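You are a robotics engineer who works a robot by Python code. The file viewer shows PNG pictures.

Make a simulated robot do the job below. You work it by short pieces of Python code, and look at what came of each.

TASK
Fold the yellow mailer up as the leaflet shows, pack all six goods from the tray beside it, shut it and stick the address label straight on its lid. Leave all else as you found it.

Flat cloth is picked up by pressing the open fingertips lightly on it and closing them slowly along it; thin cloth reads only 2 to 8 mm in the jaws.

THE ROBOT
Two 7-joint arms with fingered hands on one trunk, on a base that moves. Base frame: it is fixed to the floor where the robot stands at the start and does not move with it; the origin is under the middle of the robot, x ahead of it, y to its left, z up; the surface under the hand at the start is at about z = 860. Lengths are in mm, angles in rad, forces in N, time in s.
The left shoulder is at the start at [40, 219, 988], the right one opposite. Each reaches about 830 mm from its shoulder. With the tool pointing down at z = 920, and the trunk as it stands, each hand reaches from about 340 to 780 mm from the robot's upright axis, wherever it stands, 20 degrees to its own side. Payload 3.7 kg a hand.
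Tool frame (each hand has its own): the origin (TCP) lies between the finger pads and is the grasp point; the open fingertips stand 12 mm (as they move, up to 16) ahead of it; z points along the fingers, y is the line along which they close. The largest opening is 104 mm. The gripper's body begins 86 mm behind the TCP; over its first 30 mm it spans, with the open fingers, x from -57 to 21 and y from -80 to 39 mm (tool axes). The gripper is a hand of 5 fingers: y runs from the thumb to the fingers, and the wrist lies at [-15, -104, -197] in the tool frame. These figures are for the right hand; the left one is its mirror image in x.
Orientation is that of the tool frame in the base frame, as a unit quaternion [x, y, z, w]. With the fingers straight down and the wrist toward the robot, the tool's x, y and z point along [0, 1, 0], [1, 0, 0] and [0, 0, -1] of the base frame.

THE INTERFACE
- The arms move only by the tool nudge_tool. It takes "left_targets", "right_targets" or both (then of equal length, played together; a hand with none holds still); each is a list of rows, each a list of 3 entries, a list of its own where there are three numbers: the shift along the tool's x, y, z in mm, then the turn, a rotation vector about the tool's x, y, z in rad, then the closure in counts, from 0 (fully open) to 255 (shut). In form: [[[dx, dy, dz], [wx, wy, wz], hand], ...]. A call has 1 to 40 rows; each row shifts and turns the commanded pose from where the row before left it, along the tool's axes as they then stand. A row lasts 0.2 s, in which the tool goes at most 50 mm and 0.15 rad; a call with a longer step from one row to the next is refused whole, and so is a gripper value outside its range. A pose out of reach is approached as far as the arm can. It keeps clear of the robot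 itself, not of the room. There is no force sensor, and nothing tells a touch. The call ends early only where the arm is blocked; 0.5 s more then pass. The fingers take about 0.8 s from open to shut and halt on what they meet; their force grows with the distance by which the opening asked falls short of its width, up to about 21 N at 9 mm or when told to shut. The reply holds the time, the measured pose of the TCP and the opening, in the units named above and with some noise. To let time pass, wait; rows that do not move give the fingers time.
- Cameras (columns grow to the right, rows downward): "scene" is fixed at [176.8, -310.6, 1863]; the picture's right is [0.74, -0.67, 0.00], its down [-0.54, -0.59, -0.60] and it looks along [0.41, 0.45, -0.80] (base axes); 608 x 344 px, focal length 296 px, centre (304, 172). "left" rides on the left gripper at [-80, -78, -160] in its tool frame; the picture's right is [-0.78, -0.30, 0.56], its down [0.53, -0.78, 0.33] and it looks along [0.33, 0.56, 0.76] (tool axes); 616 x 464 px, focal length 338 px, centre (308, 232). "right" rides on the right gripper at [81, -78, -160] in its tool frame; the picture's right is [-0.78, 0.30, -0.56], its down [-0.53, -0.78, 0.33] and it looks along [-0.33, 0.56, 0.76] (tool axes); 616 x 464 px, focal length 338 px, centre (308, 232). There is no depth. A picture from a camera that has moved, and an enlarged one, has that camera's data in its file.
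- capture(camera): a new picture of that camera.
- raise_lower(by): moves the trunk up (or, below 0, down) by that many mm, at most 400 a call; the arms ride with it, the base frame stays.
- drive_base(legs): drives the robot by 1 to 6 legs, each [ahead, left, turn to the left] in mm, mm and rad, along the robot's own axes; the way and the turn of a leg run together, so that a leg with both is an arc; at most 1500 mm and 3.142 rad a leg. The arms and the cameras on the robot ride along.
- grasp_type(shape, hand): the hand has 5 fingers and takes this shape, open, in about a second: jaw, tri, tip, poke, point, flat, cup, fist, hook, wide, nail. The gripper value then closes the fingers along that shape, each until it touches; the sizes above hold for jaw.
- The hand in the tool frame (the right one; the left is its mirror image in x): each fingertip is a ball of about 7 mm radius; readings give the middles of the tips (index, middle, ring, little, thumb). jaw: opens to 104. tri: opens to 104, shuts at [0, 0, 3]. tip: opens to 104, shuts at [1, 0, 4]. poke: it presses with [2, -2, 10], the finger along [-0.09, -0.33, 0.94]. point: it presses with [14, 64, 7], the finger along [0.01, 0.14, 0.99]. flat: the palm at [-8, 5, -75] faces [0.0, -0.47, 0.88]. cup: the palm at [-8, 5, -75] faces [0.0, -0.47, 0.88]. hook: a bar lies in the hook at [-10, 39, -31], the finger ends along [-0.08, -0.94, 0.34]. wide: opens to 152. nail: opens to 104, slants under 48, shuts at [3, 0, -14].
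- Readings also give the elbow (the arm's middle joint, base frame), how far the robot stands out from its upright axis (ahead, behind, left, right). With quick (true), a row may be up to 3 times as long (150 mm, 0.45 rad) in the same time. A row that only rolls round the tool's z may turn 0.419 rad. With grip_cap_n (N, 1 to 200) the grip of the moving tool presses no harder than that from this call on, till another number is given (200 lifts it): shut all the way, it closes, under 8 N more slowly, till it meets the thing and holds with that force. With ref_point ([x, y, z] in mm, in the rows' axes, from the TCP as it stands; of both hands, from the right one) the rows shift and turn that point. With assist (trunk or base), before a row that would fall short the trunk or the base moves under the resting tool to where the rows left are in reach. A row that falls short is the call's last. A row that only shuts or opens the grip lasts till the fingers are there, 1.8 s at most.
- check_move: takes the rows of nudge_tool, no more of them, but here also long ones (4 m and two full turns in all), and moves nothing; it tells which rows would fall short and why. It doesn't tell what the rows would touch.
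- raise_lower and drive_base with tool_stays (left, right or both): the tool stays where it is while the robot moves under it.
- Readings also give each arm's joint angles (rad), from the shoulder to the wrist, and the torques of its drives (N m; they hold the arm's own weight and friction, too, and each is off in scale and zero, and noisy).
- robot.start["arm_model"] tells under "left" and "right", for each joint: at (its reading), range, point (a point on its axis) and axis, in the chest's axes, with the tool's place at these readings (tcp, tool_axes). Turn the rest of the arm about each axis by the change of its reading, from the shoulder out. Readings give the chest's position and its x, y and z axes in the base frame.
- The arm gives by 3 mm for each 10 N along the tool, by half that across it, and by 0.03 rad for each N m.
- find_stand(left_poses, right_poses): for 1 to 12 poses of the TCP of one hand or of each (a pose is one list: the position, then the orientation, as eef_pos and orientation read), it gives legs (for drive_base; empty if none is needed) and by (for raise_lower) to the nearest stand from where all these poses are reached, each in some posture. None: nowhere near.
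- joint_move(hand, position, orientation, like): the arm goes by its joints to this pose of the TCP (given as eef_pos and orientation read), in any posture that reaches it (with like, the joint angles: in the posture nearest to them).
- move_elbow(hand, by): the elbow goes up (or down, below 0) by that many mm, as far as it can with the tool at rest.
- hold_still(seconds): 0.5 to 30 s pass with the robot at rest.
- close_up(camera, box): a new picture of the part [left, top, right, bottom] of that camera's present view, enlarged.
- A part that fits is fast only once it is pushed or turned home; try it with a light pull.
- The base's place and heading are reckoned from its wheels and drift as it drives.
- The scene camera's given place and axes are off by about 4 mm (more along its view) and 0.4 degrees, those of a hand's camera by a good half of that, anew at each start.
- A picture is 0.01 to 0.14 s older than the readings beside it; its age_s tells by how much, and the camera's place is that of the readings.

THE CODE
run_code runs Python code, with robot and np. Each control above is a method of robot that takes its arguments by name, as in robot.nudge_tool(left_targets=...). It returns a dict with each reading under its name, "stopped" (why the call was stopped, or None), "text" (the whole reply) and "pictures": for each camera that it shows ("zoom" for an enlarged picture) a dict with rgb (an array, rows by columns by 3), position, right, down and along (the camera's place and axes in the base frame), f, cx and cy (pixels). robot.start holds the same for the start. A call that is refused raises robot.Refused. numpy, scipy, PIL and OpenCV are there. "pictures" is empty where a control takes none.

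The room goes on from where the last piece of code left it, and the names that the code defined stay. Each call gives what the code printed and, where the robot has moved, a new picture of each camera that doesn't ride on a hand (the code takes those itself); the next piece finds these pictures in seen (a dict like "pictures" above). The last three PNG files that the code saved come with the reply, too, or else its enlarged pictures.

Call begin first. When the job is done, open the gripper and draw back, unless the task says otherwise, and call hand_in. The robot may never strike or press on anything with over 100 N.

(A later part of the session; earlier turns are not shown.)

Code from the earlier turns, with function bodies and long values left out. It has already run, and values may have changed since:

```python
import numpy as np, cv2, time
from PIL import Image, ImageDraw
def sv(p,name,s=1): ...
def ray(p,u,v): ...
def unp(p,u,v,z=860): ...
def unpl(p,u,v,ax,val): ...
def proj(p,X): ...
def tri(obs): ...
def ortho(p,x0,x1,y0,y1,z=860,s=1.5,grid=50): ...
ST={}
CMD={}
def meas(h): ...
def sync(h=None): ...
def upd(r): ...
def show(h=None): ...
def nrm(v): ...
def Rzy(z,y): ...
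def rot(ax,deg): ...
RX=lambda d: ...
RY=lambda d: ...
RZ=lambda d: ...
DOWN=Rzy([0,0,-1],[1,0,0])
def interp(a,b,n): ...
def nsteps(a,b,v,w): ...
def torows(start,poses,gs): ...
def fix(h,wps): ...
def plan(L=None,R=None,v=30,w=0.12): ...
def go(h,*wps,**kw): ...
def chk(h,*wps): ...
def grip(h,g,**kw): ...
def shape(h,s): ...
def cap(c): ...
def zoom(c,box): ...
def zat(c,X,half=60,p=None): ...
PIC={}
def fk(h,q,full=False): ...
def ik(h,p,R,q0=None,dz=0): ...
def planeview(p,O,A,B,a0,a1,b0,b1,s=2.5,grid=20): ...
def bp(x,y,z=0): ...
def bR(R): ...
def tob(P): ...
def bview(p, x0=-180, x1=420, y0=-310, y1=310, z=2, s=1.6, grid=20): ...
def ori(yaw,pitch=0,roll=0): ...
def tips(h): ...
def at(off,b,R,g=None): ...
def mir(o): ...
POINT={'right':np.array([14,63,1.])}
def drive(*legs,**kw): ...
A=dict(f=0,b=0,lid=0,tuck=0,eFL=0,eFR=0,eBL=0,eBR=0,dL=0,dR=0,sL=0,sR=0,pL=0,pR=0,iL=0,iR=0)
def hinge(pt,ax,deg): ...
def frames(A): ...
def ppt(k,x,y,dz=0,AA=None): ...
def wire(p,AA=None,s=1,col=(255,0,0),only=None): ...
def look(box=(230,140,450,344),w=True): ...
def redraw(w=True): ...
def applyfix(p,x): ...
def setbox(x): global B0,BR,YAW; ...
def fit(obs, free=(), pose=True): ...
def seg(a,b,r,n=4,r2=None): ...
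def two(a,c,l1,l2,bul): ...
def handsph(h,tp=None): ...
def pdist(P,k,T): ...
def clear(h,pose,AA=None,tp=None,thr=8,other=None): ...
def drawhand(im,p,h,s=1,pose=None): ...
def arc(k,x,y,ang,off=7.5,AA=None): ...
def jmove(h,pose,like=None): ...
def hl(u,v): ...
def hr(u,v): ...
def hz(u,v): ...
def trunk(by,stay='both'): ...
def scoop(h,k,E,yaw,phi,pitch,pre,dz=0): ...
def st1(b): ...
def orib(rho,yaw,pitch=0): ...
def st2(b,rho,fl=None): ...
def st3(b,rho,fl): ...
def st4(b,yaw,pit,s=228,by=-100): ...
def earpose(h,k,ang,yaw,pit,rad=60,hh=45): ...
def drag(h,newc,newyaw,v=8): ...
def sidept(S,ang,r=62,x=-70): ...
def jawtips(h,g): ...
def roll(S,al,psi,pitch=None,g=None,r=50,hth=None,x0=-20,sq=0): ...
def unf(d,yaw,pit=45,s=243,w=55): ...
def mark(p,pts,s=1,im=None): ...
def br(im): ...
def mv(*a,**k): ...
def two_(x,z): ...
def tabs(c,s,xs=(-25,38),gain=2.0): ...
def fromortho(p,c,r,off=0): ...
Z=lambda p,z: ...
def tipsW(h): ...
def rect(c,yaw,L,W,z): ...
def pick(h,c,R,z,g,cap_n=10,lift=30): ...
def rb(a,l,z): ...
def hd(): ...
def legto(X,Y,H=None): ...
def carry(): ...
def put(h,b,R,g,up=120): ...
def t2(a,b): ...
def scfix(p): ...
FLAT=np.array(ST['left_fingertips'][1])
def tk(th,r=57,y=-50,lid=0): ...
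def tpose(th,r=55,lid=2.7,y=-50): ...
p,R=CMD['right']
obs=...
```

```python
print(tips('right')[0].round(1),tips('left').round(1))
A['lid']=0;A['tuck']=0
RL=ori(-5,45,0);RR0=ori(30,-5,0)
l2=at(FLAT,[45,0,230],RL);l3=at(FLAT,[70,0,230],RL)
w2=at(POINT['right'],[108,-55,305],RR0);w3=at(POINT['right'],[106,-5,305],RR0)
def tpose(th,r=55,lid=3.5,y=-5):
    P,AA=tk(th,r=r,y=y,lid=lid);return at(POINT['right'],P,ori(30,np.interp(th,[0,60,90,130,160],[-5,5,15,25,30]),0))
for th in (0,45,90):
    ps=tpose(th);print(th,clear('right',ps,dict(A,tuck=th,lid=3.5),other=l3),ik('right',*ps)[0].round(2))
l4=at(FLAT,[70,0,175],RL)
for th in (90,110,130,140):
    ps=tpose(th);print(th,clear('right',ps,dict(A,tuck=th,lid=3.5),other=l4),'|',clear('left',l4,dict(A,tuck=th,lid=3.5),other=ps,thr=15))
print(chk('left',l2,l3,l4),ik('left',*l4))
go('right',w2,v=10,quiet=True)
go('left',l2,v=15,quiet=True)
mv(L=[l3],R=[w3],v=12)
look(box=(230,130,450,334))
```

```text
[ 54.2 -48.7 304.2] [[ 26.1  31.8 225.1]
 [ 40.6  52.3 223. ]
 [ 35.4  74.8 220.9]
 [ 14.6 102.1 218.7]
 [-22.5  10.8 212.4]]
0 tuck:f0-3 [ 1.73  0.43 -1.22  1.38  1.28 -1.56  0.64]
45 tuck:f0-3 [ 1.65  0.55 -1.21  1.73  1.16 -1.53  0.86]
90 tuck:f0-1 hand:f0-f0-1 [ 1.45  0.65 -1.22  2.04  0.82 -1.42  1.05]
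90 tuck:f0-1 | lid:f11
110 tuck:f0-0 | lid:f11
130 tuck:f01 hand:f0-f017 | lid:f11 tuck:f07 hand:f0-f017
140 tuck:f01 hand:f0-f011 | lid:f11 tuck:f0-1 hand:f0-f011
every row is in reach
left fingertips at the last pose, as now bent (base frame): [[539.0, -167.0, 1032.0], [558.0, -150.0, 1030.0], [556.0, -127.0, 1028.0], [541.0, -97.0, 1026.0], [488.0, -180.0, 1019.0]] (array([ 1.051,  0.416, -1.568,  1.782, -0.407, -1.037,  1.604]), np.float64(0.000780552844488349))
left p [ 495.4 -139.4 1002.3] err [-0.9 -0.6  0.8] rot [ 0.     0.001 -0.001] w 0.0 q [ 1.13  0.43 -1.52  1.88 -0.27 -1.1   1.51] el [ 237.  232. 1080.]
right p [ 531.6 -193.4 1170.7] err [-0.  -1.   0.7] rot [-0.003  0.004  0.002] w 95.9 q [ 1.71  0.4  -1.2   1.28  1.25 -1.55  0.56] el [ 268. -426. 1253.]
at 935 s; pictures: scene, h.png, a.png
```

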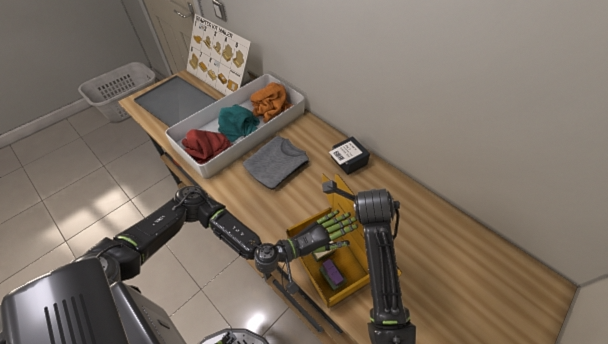

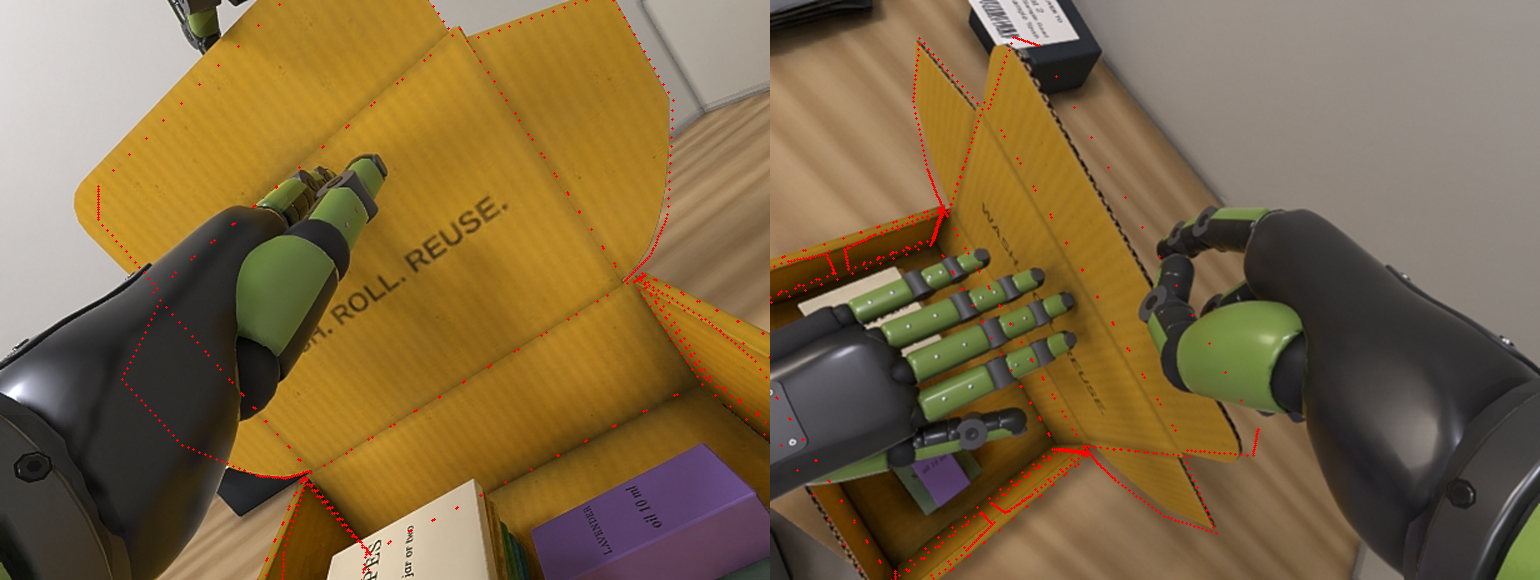

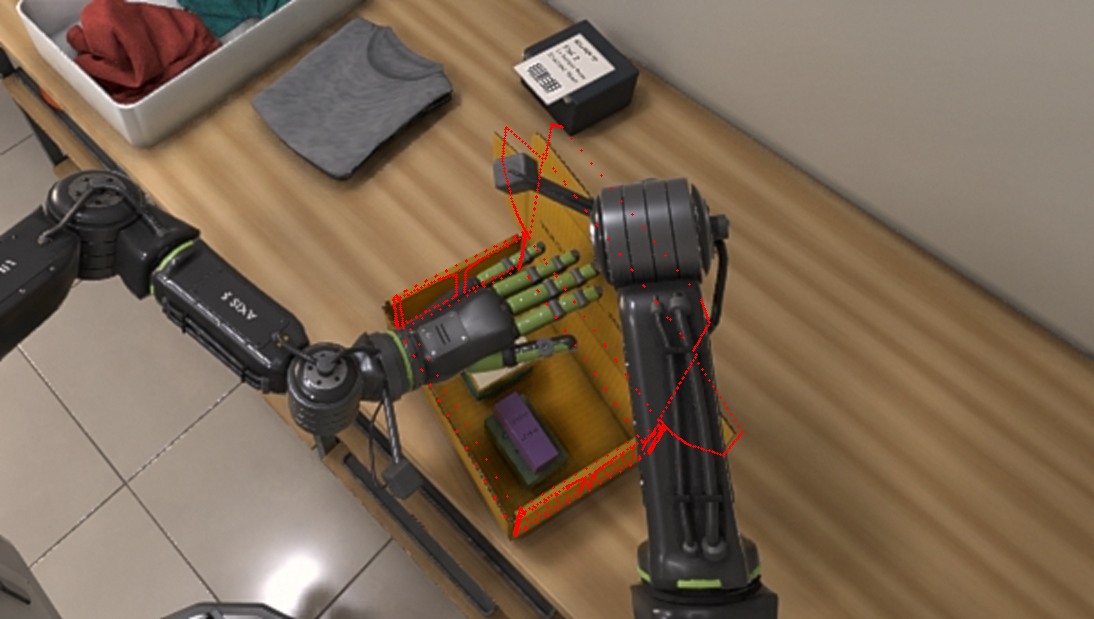

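```python
go('right',*[tpose(t) for t in (5,15,25,35,45,55,62)],v=8)
A['lid']=3.5;A['tuck']=62
look(box=(230,130,450,334))
```

```text
right p [ 458.9 -175.4 1136.5] err [ 1.1 -2.   3.4] rot [ 0.009 -0.01  -0.004] w 0.2 q [ 1.59  0.59 -1.21  1.86  1.06 -1.49  0.95] el [ 249. -480. 1221.]
at 939 s; pictures: scene, h.png, a.png
```

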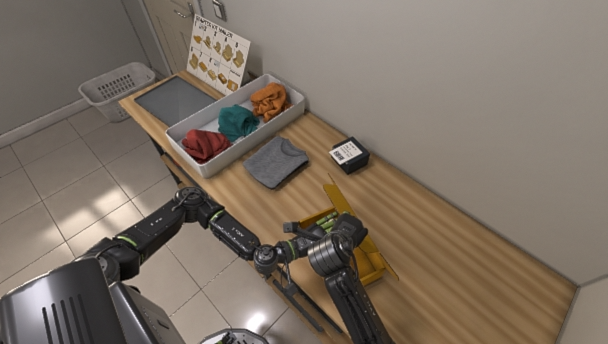

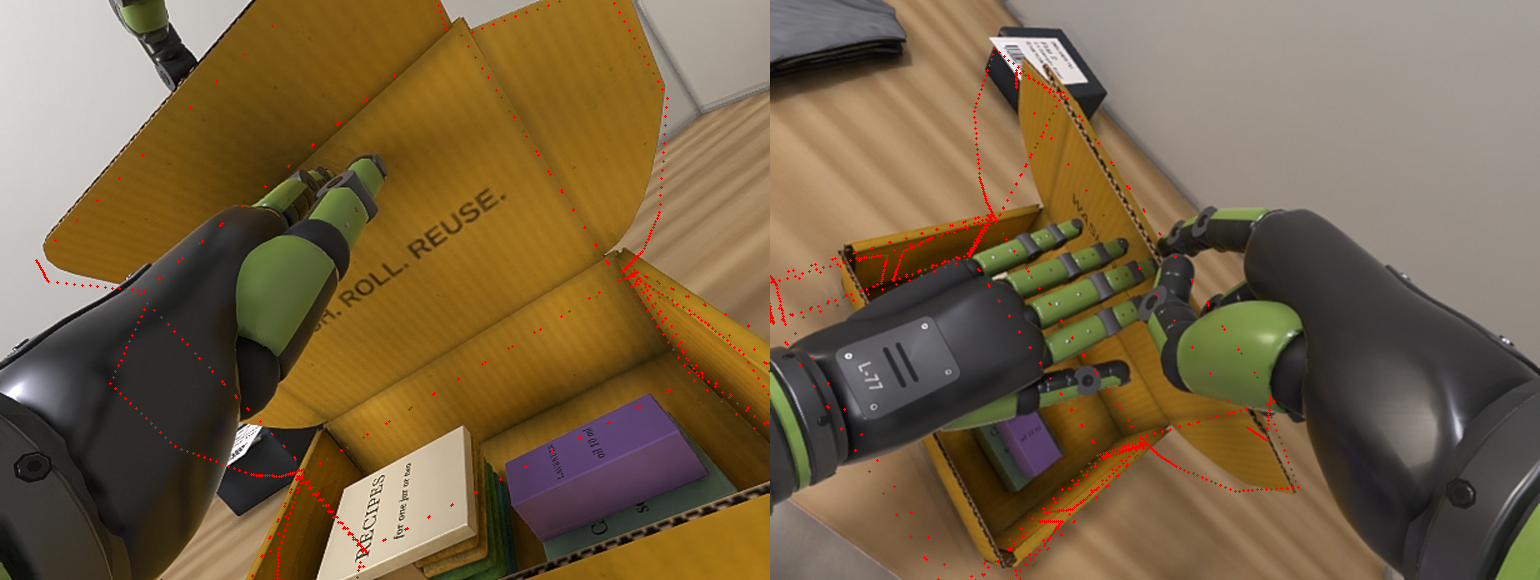

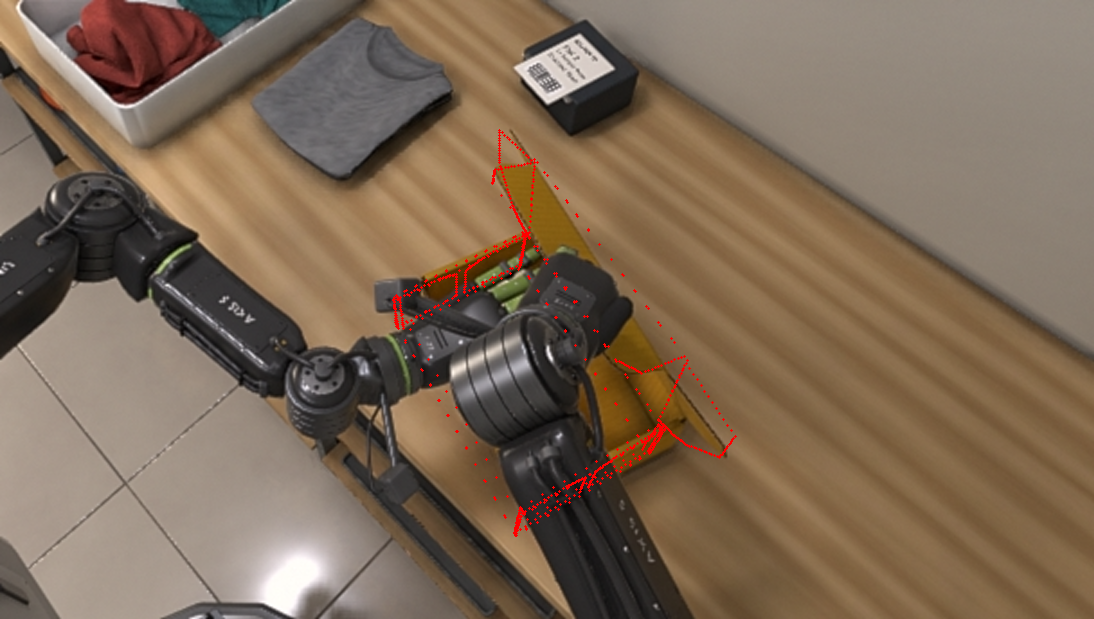

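```python
obs=[hl(326,426)+('b',165.5,128),hl(620,250)+('b',165.5,-128),hl(462,18)+('lid',335,-123.5),hl(45,245)+('tuck',401,113),
     hr(846,247)+('sL',-87.5,212.5),hr(1040,207)+('b',165.5,128),hr(1005,565)+('sR',-87.5,-212.5),hr(1170,430)+('b',165.5,-131),hr(1295,492)+('dR',303,-192),hr(1046,66)+('tuck',402,112),
     hz(510,131)+('dL',303,192),hz(726,457)+('dR',238,-192)]
fit(obs,free=['lid','tuck'],pose=True);redraw()
print(tips('right')[0].round(1),tips('left').round(1))
```

```text
fit [ 527.1 -140.6] -18.79 {'lid': np.float64(17.5), 'tuck': np.float64(30.1)} res [ 0.5  3.9 -3.2  8.4  4.6  6.3  7.2  5.6 -2.6  1.  -2.   4.8  8.   4.1 -3.9  0.9 -3.4  7.1  1.  -4.9  4.1 -1.2  1.3  1.2]
[ -8.7  -8.5 283.8] [[ 18.2 -22.8 224.1]
 [ 28.1  -0.8 227. ]
 [ 20.8  21.1 219.8]
 [ -3.9  44.9 217.5]
 [-26.5 -51.1 211.4]]
at 939 s; pictures: h.png, a.png
```

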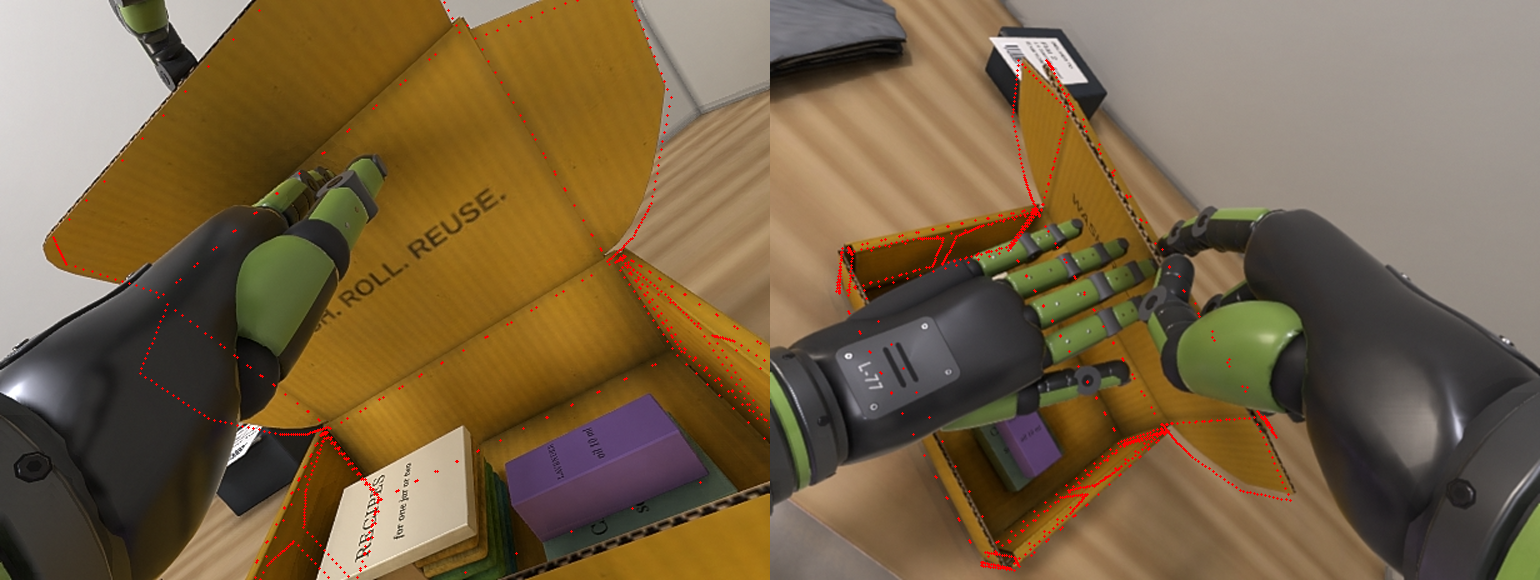

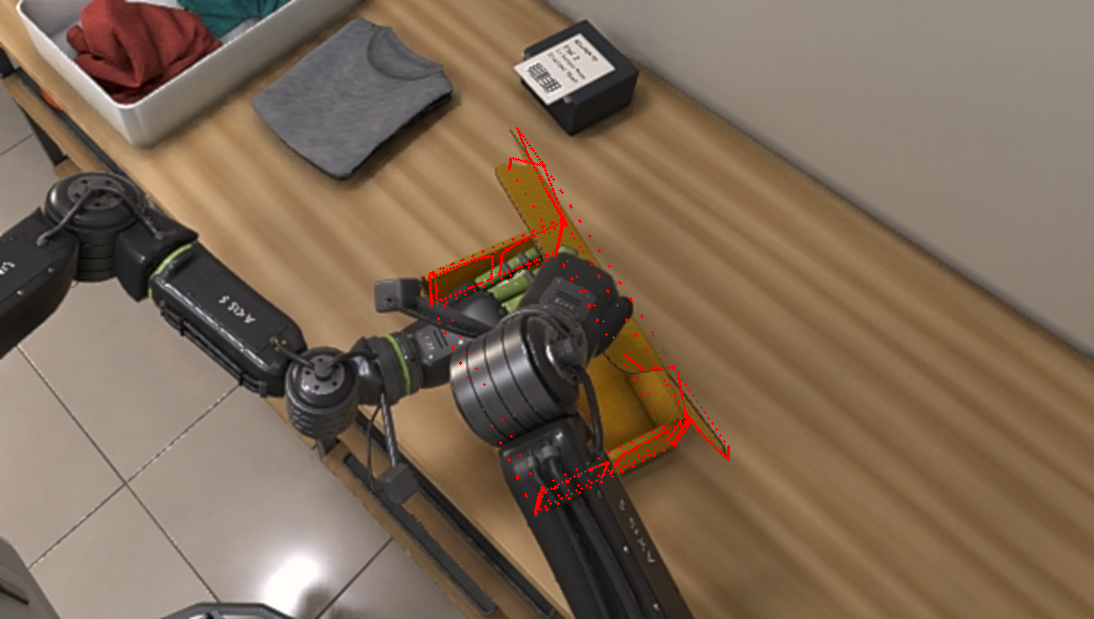

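```python
Pl=tob(CMD['left'][0]+CMD['left'][1]@FLAT);print(Pl)
RL=ori(0,60,0);l5=at(FLAT,Pl,RL)
print(chk('left',l5),ik('left',*l5)[0].round(2),clear('left',l5,dict(A,tuck=85),thr=12))
go('left',l5,v=12,w=0.05)
def tpose(th,r=55,lid=17.5,y=-5):
    P,AA=tk(th,r=r,y=y,lid=lid);return at(POINT['right'],P,ori(33,np.interp(th+lid,[0,60,90,130,160],[-5,5,12,22,28]),0))
go('right',tpose(42,59),tpose(50,57),tpose(60,55),tpose(70,54),tpose(80,53),v=7)
A['tuck']=80
look(box=(230,130,450,334))
```

```text
[ 30.58    2.473 230.   ]
every row is in reach
left fingertips at the last pose, as now bent (base frame): [[540.0, -168.0, 1084.0], [557.0, -151.0, 1090.0], [558.0, -128.0, 1081.0], [543.0, -98.0, 1073.0], [494.0, -183.0, 1061.0]] [ 1.03  0.37 -1.58  1.67 -0.76 -1.04  1.82] lid:f10 tuck:f0-9
left p [ 518.2 -148.1  986.7] err [-1.6 -0.7 -2.3] rot [ 0.006 -0.004  0.002] w 0.0 q [ 1.    0.37 -1.54  1.69 -0.77 -1.03  1.78] el [ 221.  214. 1039.]
right p [ 450.5 -170.  1091.3] err [-0.1 -1.9  3.9] rot [ 0.009 -0.011 -0.002] w 95.9 q [ 1.47  0.65 -1.28  2.05  0.8  -1.41  1.12] el [ 238. -495. 1187.]
at 943 s; pictures: scene, h.png, a.png
```

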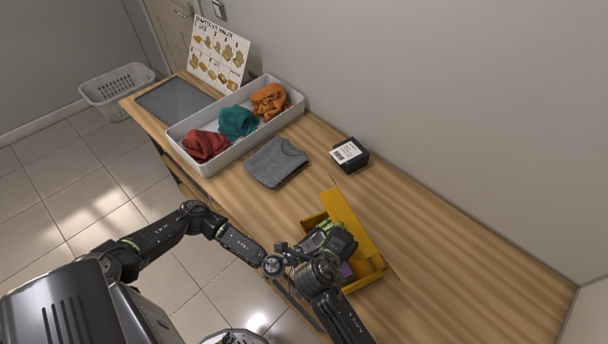

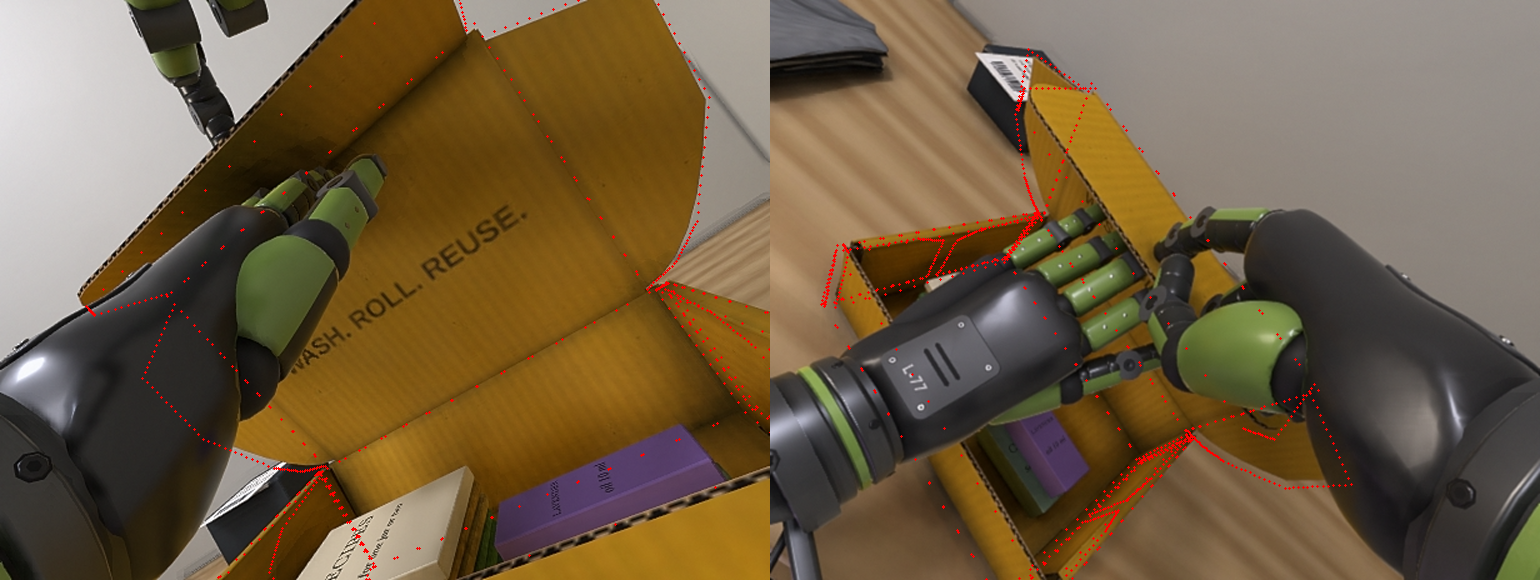

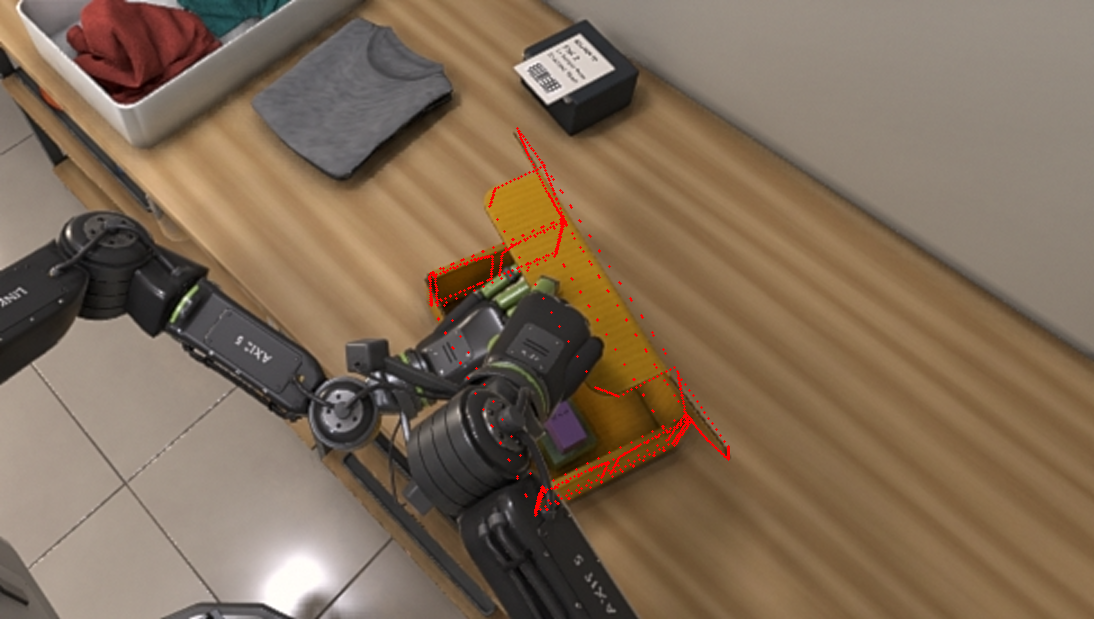

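```python
RL=ori(0,52,0);l6=at(FLAT,[42,2,180],RL)
print(chk('left',l6),clear('left',l6,dict(A,tuck=110,lid=10),thr=15))
go('left',at(FLAT,[26,2,222],ori(0,60,0)),l6,v=10,w=0.05)
def tpose(th,r=55,lid=17.5,y=-5):
    P,AA=tk(th,r=r,y=y,lid=lid);return at(POINT['right'],P,ori(33,np.interp(th+lid,[0,60,90,130,160],[-5,5,12,22,28]),0))
go('right',tpose(88,53,16),tpose(97,53,14),tpose(107,53,11),v=6)
A['tuck']=105;A['lid']=11
look(box=(230,130,450,334))
```

```text
every row is in reach
left fingertips at the last pose, as now bent (base frame): [[550.0, -172.0, 1036.0], [567.0, -154.0, 1041.0], [568.0, -131.0, 1032.0], [552.0, -102.0, 1027.0], [501.0, -186.0, 1018.0]] 
left p [ 516.  -146.5  944.3] err [-1.5  0.6 -0.6] rot [ 0.004 -0.001  0.001] w 0.0 q [ 0.99  0.37 -1.56  1.65 -0.64 -0.99  1.73] el [ 222.  215. 1037.]
right p [ 471.5 -176.1 1071.1] err [-1.1 -1.5  3.4] rot [ 0.003 -0.007  0.007] w 95.9 q [ 1.4   0.68 -1.31  2.04  0.64 -1.3   1.13] el [ 231. -504. 1166.]
at 947 s; pictures: scene, h.png, a.png
```

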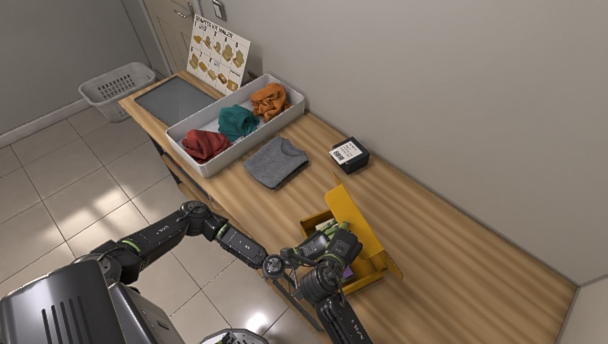

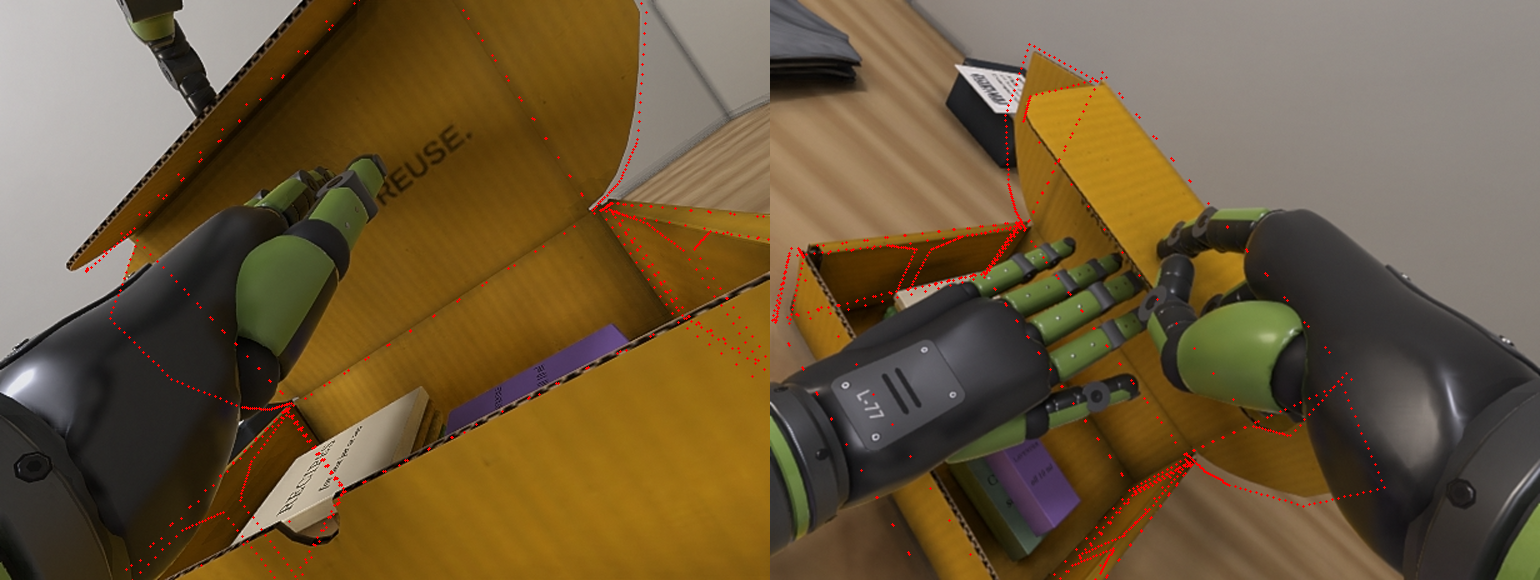

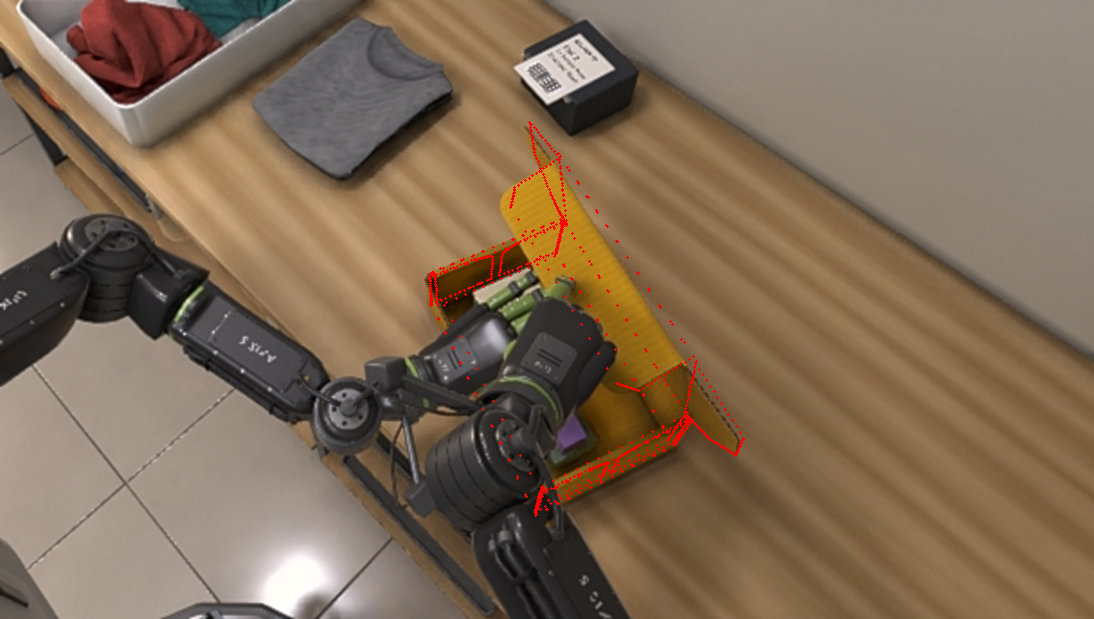

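```python
go('left',at(FLAT,[-50,40,165],ori(0,45,0)),v=20)
go('right',tpose(116,53,9),tpose(126,53,7),tpose(135,53,5),v=6)
A['tuck']=130;A['lid']=6
look(box=(230,130,450,334));h1=np.array(Image.open('h.png'));PB=dict(PIC)
go('right',tpose(120,53,7),tpose(100,53,8),tpose(80,55,8),tpose(60,60,8),v=10)
A['tuck']=90
look(box=(230,130,450,334));sv(h1,'b.png')
```

```text
left p [431.1 -79.  936.2] err [-0.9 -1.1 -0.3] rot [ 0.002 -0.003  0.002] w 0.0 q [ 0.95  0.64 -1.6   2.06 -0.54 -1.12  1.63] el [ 182.  291. 1046.]
right p [ 499.4 -182.7 1051.9] err [-1.5  0.3  4.8] rot [ 0.003 -0.015  0.004] w 0.0 q [ 1.33  0.71 -1.34  1.99  0.48 -1.16  1.16] el [ 223. -510. 1149.]
right p [ 475.6 -177.7 1130.8] err [-0.6 -0.   0.6] rot [-0.001 -0.     0.005] w 96.1 q [ 1.63  0.59 -1.25  1.81  1.08 -1.45  0.94] el [ 246. -481. 1219.]
at 954 s; pictures: scene, h.png, a.png, b.png
```

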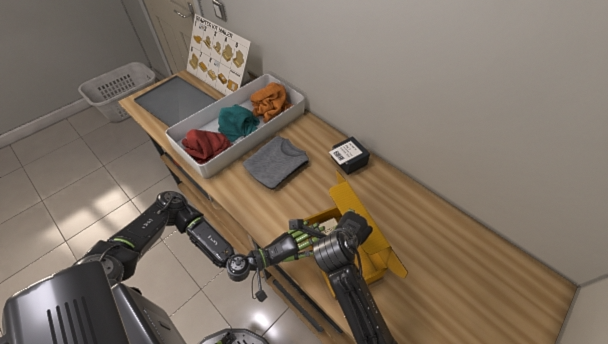

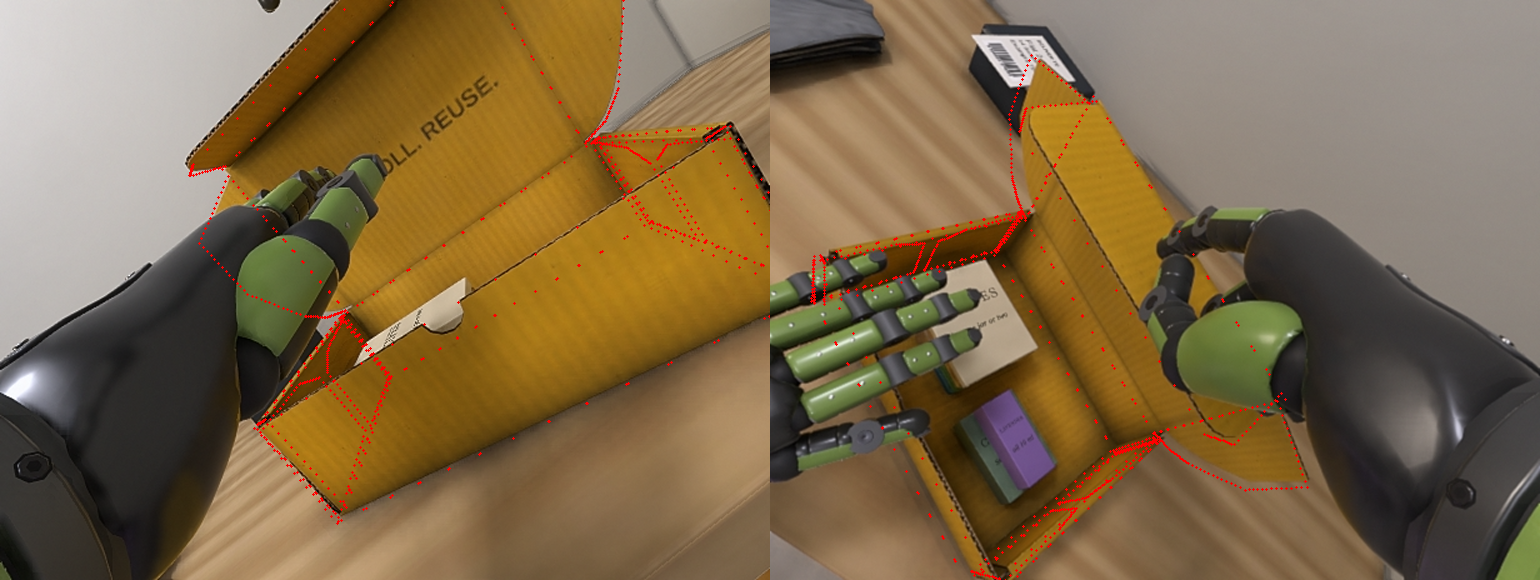

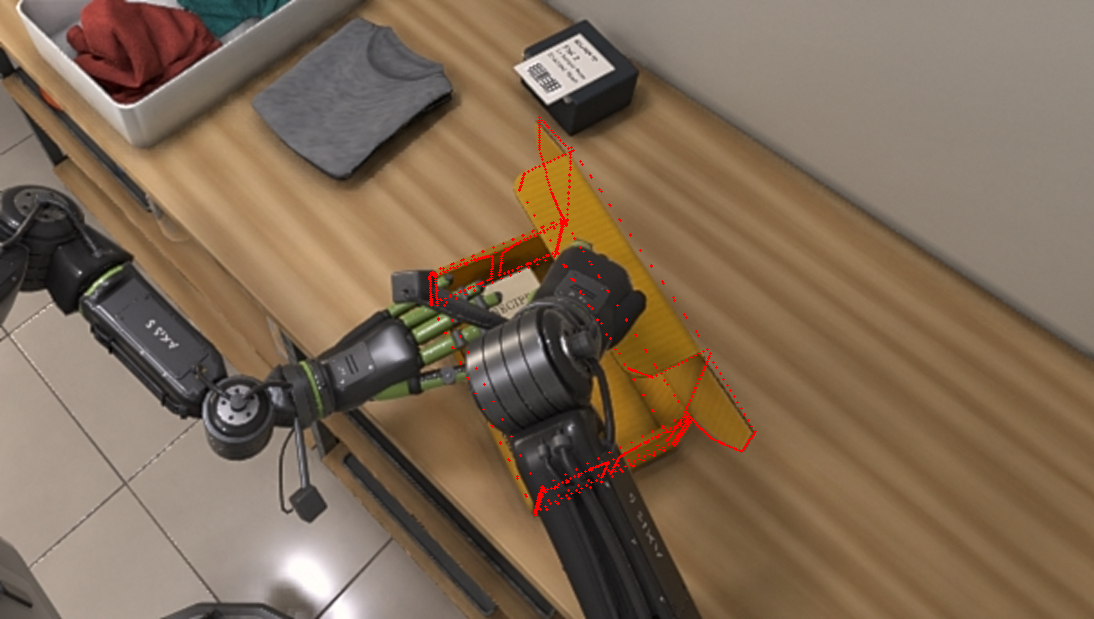

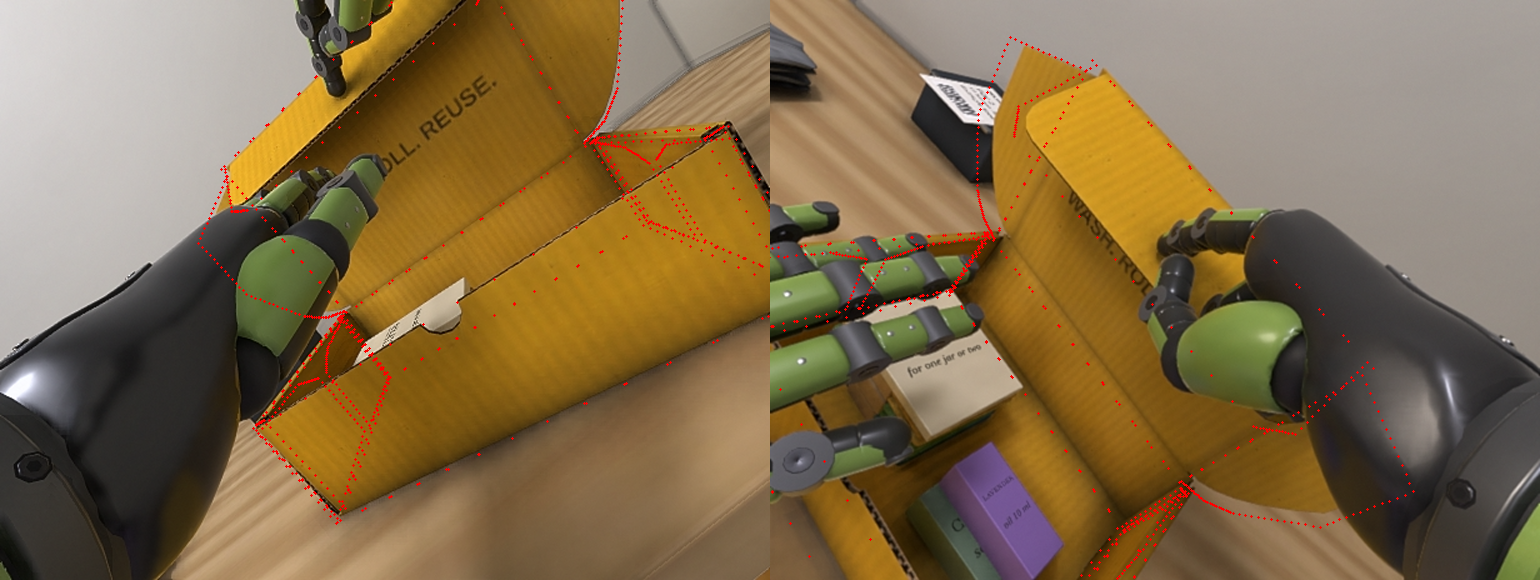

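```python
A['tuck']=86
go('right',at(POINT['right'],[-20,-120,300],ori(33,5,0)),([400,-400,1150],RZ(20)@DOWN),v=30,quiet=True)
go('left',at(FLAT,[-90,90,200],ori(0,30,0)),v=25,quiet=True)
shape('left','point');POINT['left']=np.array(ST['left_fingertips'][0]);print(POINT)
RL=ori(0,8,0)
p0=at(POINT['left'],[-62,100,130],RL);p1=at(POINT['left'],[-62,100,62],RL)
print(clear('left',p1,thr=12),'|',clear('left',at(POINT['left'],[-76,100,62],RL),thr=12))
p2=(p1[0]+RZ(-9)@np.array([-72,0,0]),RL)
print(chk('left',p0,p1,p2))
go('left',p0,v=25)
look(box=(230,130,450,334))
```

```text
{'right': array([13.6, 65.1, -0.7]), 'left': array([-13.5,  63.7,  -0.7])}
f:thumb1 eFL:f112 sL:f112 | f:f05
every row is in reach
left fingertips at the last pose, as now bent (base frame): [[429.0, -16.0, 922.0], [363.0, 32.0, 967.0], [364.0, 47.0, 971.0], [368.0, 57.0, 971.0], [395.0, -9.0, 944.0]]
left p [443.4   6.4 978.6] err [-1.9 -0.7 -1.8] rot [ 0.004 -0.     0.001] w 95.8 q [ 1.43  0.79 -1.54  2.02  0.78 -1.09  1.06] el [ 200.  330. 1170.]
at 961 s; pictures: scene, h.png, a.png
```

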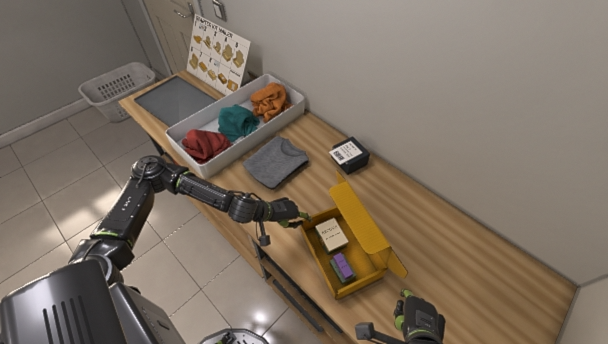

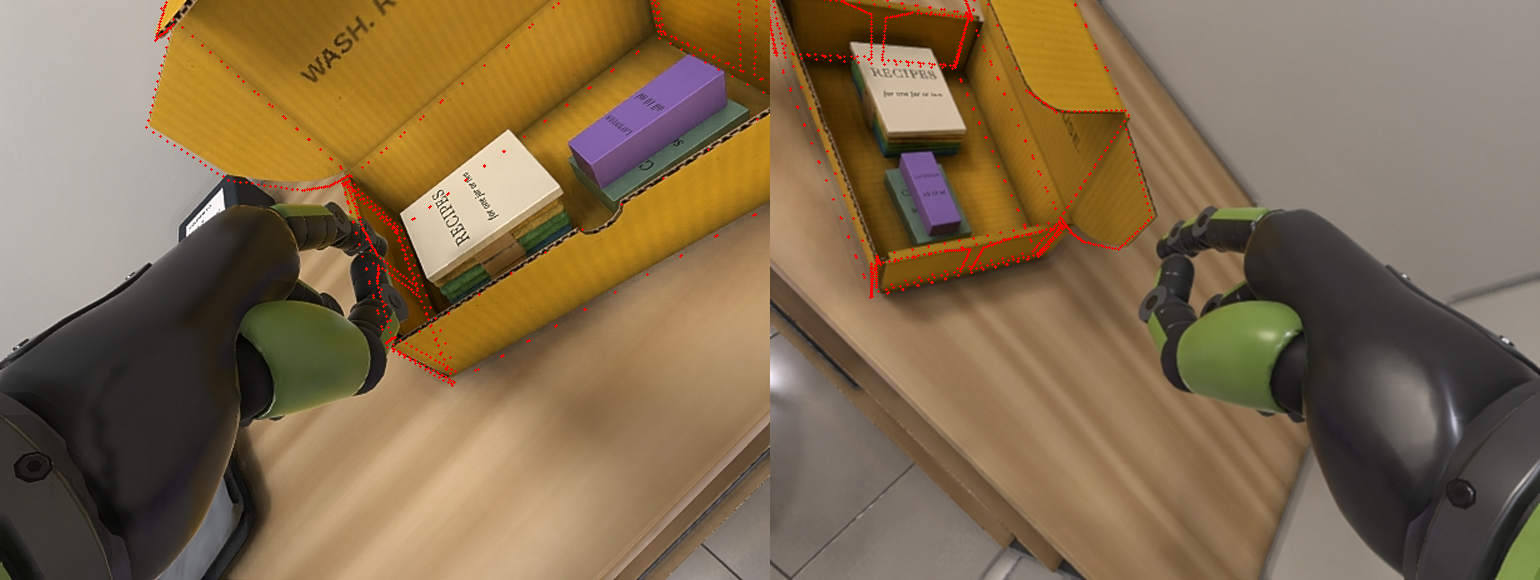

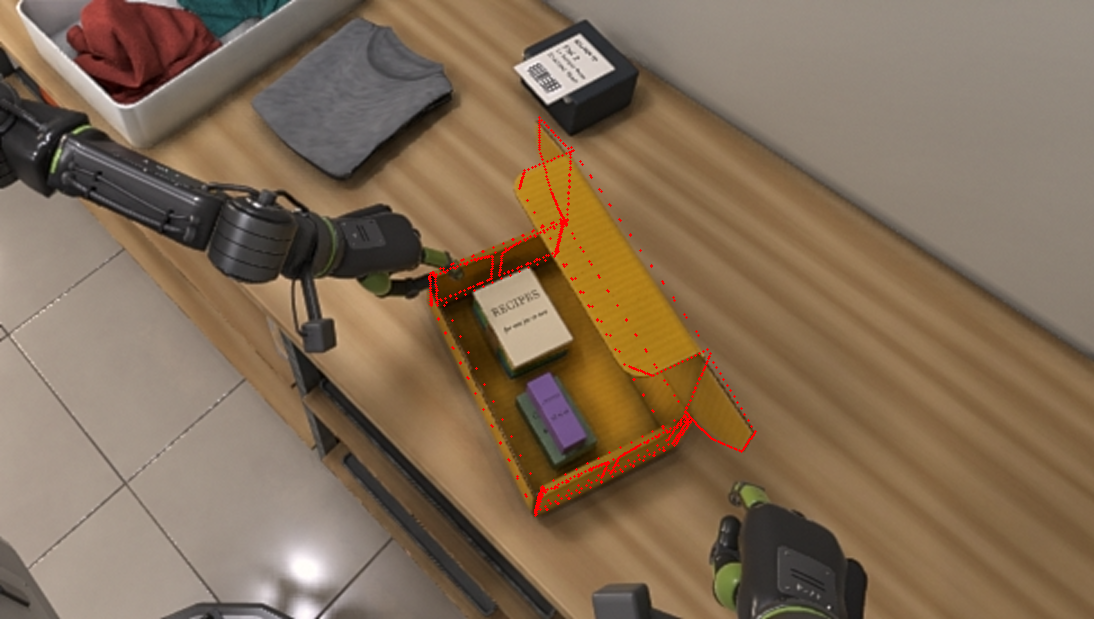

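```python
RL=ori(5,-2,0)
p1=at(POINT['left'],[-64,100,67],RL);print(clear('left',p1,thr=12))
p2=(p1[0]+RZ(-9)@np.array([-72,0,0]),RL)
go('left',at(POINT['left'],[-64,100,100],RL),p1,v=12,quiet=True)
go('left',p2,v=8)
go('left',(p2[0]+[6,0,0],RL),(p2[0]+[6,0,70],RL),v=15,quiet=True)
go('left',([400,120,1110],RZ(-20)@DOWN),v=30)
look(box=(230,130,450,334),w=False)
```

```text
f:thumb8
left p [369.4  12.3 928.4] err [ 0.4 -2.  -0.1] rot [-0.001 -0.001 -0.002] w 0.2 q [ 1.37  0.81 -1.62  2.17  0.77 -1.25  1.24] el [ 196.  332. 1162.]
left p [ 399.5  118.1 1111.5] err [-0.5 -1.9  1.5] rot [0.002 0.004 0.004] w 0.2 q [ 1.66  1.09 -1.32  2.03  1.39 -1.31  0.62] el [ 130.  388. 1229.]
at 968 s; pictures: scene, h.png, a.png
```

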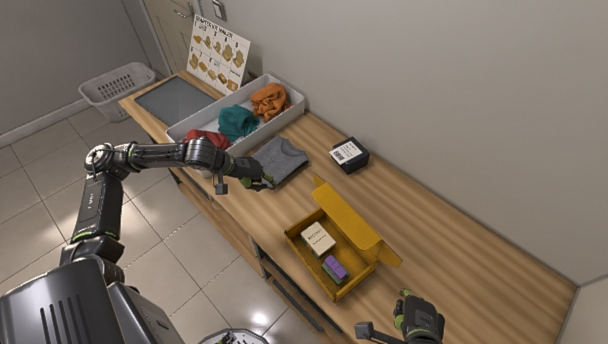

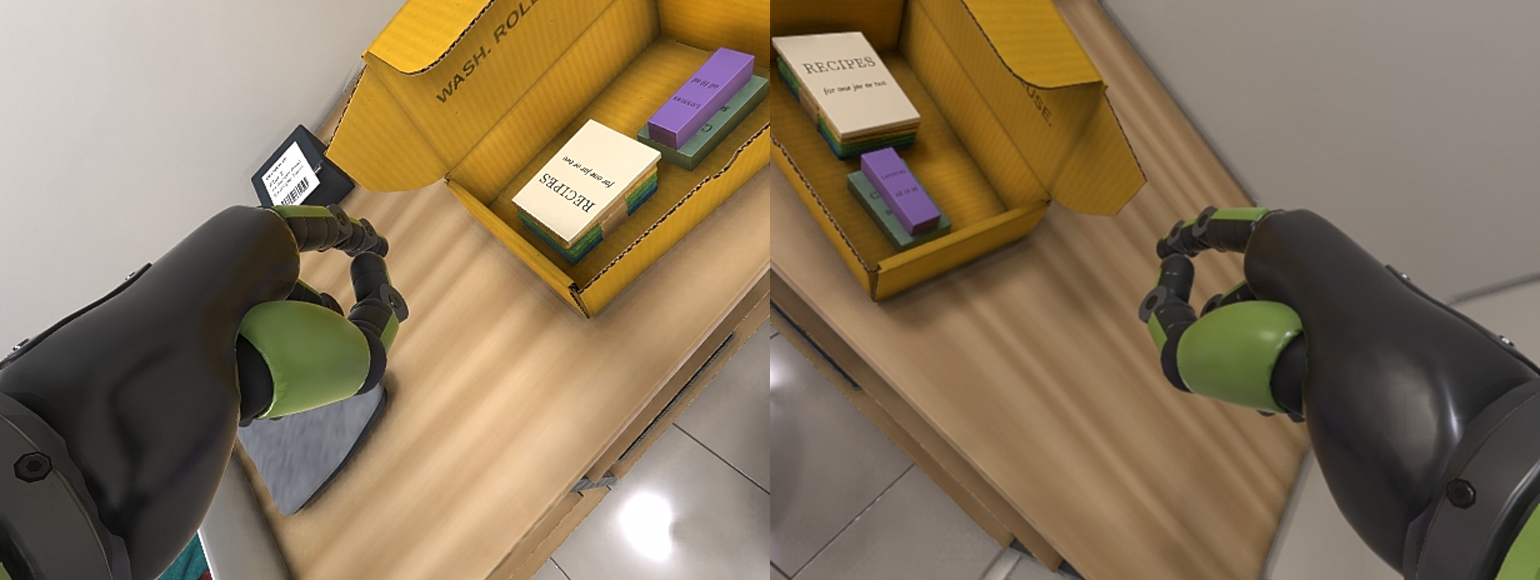

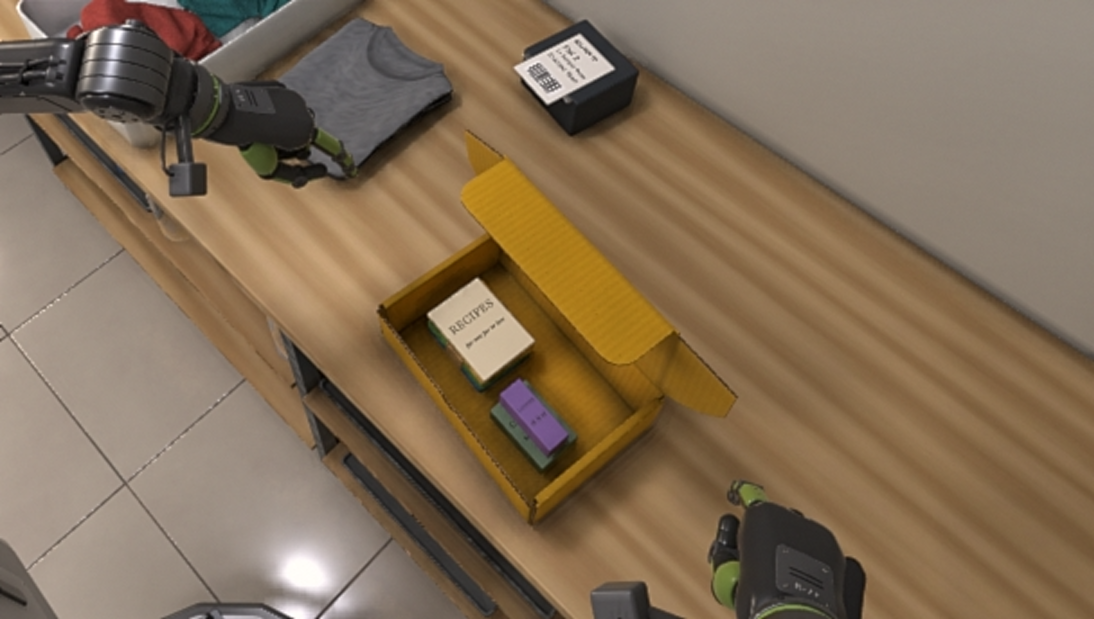

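```python
obs=[hl(448,180)+('b',165.5,128),hl(578,300)+('sL',-87.5,212.5),hl(364,54)+('lid',335,123.5),hl(325,153)+('dL',303,192),hl(660,36)+('base',85,-125),hl(588,318)+('base',-87.5,134.5),
     hr(1048,203)+('b',165.5,-131),hr(872,272)+('sR',-87.5,-212.5),hr(877,301)+('base',-87.5,-134.5),hr(1144,183)+('dR',303,-192),hr(1103,82)+('lid',335,-123.5),
     hz(467,130)+('dL',303,192),hz(737,398)+('dR',303,-192),hz(533,523)+('base',-87.5,-134.5),hz(380,307)+('sL',-87.5,212.5)]
fit(obs,free=['lid','dL','dR'],pose=True);redraw()
def dpose(h,th,r=50,lid=6,x=268,dx=0):
    s=1 if h=='left' else -1;k='dL' if s>0 else 'dR'
    AA=dict(A,lid=lid);AA[k]=th
    P=ppt(k,x,s*(123.5+r),-8.5,AA)+[dx,0,0]
    return at(POINT[h],P,ori(-s*np.interp(th,[0,90,130],[85,70,60]),25,0)),AA,P
print(ST['robot x, y, heading'])
for h in('left','right'):
  for th in (0,45,90,130):
    ps,AA,P=dpose(h,th)
    q,e=ik(h,ps[0]-[100,0,0],ps[1],q0=[1.2,1.0,-1.2,1.7,1.9,-1.1,-0.7])
    print(h,th,P.round(),clear(h,ps,AA,thr=10,other=(bp(0,0,900),DOWN)),q.round(2),round(e,1))
```

```text
fit [ 498.  -121.2] -6.58 {'lid': np.float64(5.6), 'dL': np.float64(-1.8), 'dR': np.float64(-4.2)} res [ 2.8  0.5 -3.5 -5.5 -0.3  3.5  0.6  2.8 -0.8  2.9  2.5  3.  -1.8 -1.7  2.2  1.4 -4.6  3.5 -1.   0.1  2.   1.7  2.8 -2.2  2.1  0.3  1.6  0.3  3.4 -2.5]
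[-70.0, -106.7, 0.005]
left 0 [ 84. 173. 183.] dL:f0-1 [ 1.3   0.53 -1.    0.64  2.17 -1.61 -1.53] 0.0
left 45 [ 47. 165. 179.] dL:f00 [ 1.13  0.81 -0.98  1.2   2.21 -1.31 -1.28] 0.0
left 90 [ 26. 132. 177.] dL:f01 [ 1.05  0.95 -1.    1.55  2.16 -1.02 -1.07] 0.0
left 130 [ 32.  98. 178.] dL:f01 [ 1.06  0.99 -1.1   1.77  1.95 -0.73 -0.74] 0.0
right 0 [  84. -173.  183.] dR:f0-0 [ 1.08  0.97 -0.95  1.25  2.27 -1.29 -1.29] 0.0
right 45 [  47. -165.  179.] dR:f01 [ 0.97  1.18 -0.98  1.61  2.3  -0.98 -1.16] 0.0
right 90 [  26. -132.  177.] dR:f02 [ 0.98  1.28 -1.08  1.88  2.18 -0.69 -0.92] 0.0
right 130 [ 32. -98. 178.] dR:f02 [ 1.05  1.27 -1.19  2.06  1.68 -0.48 -0.34] 0.0
at 968 s; pictures: h.png, a.png
```

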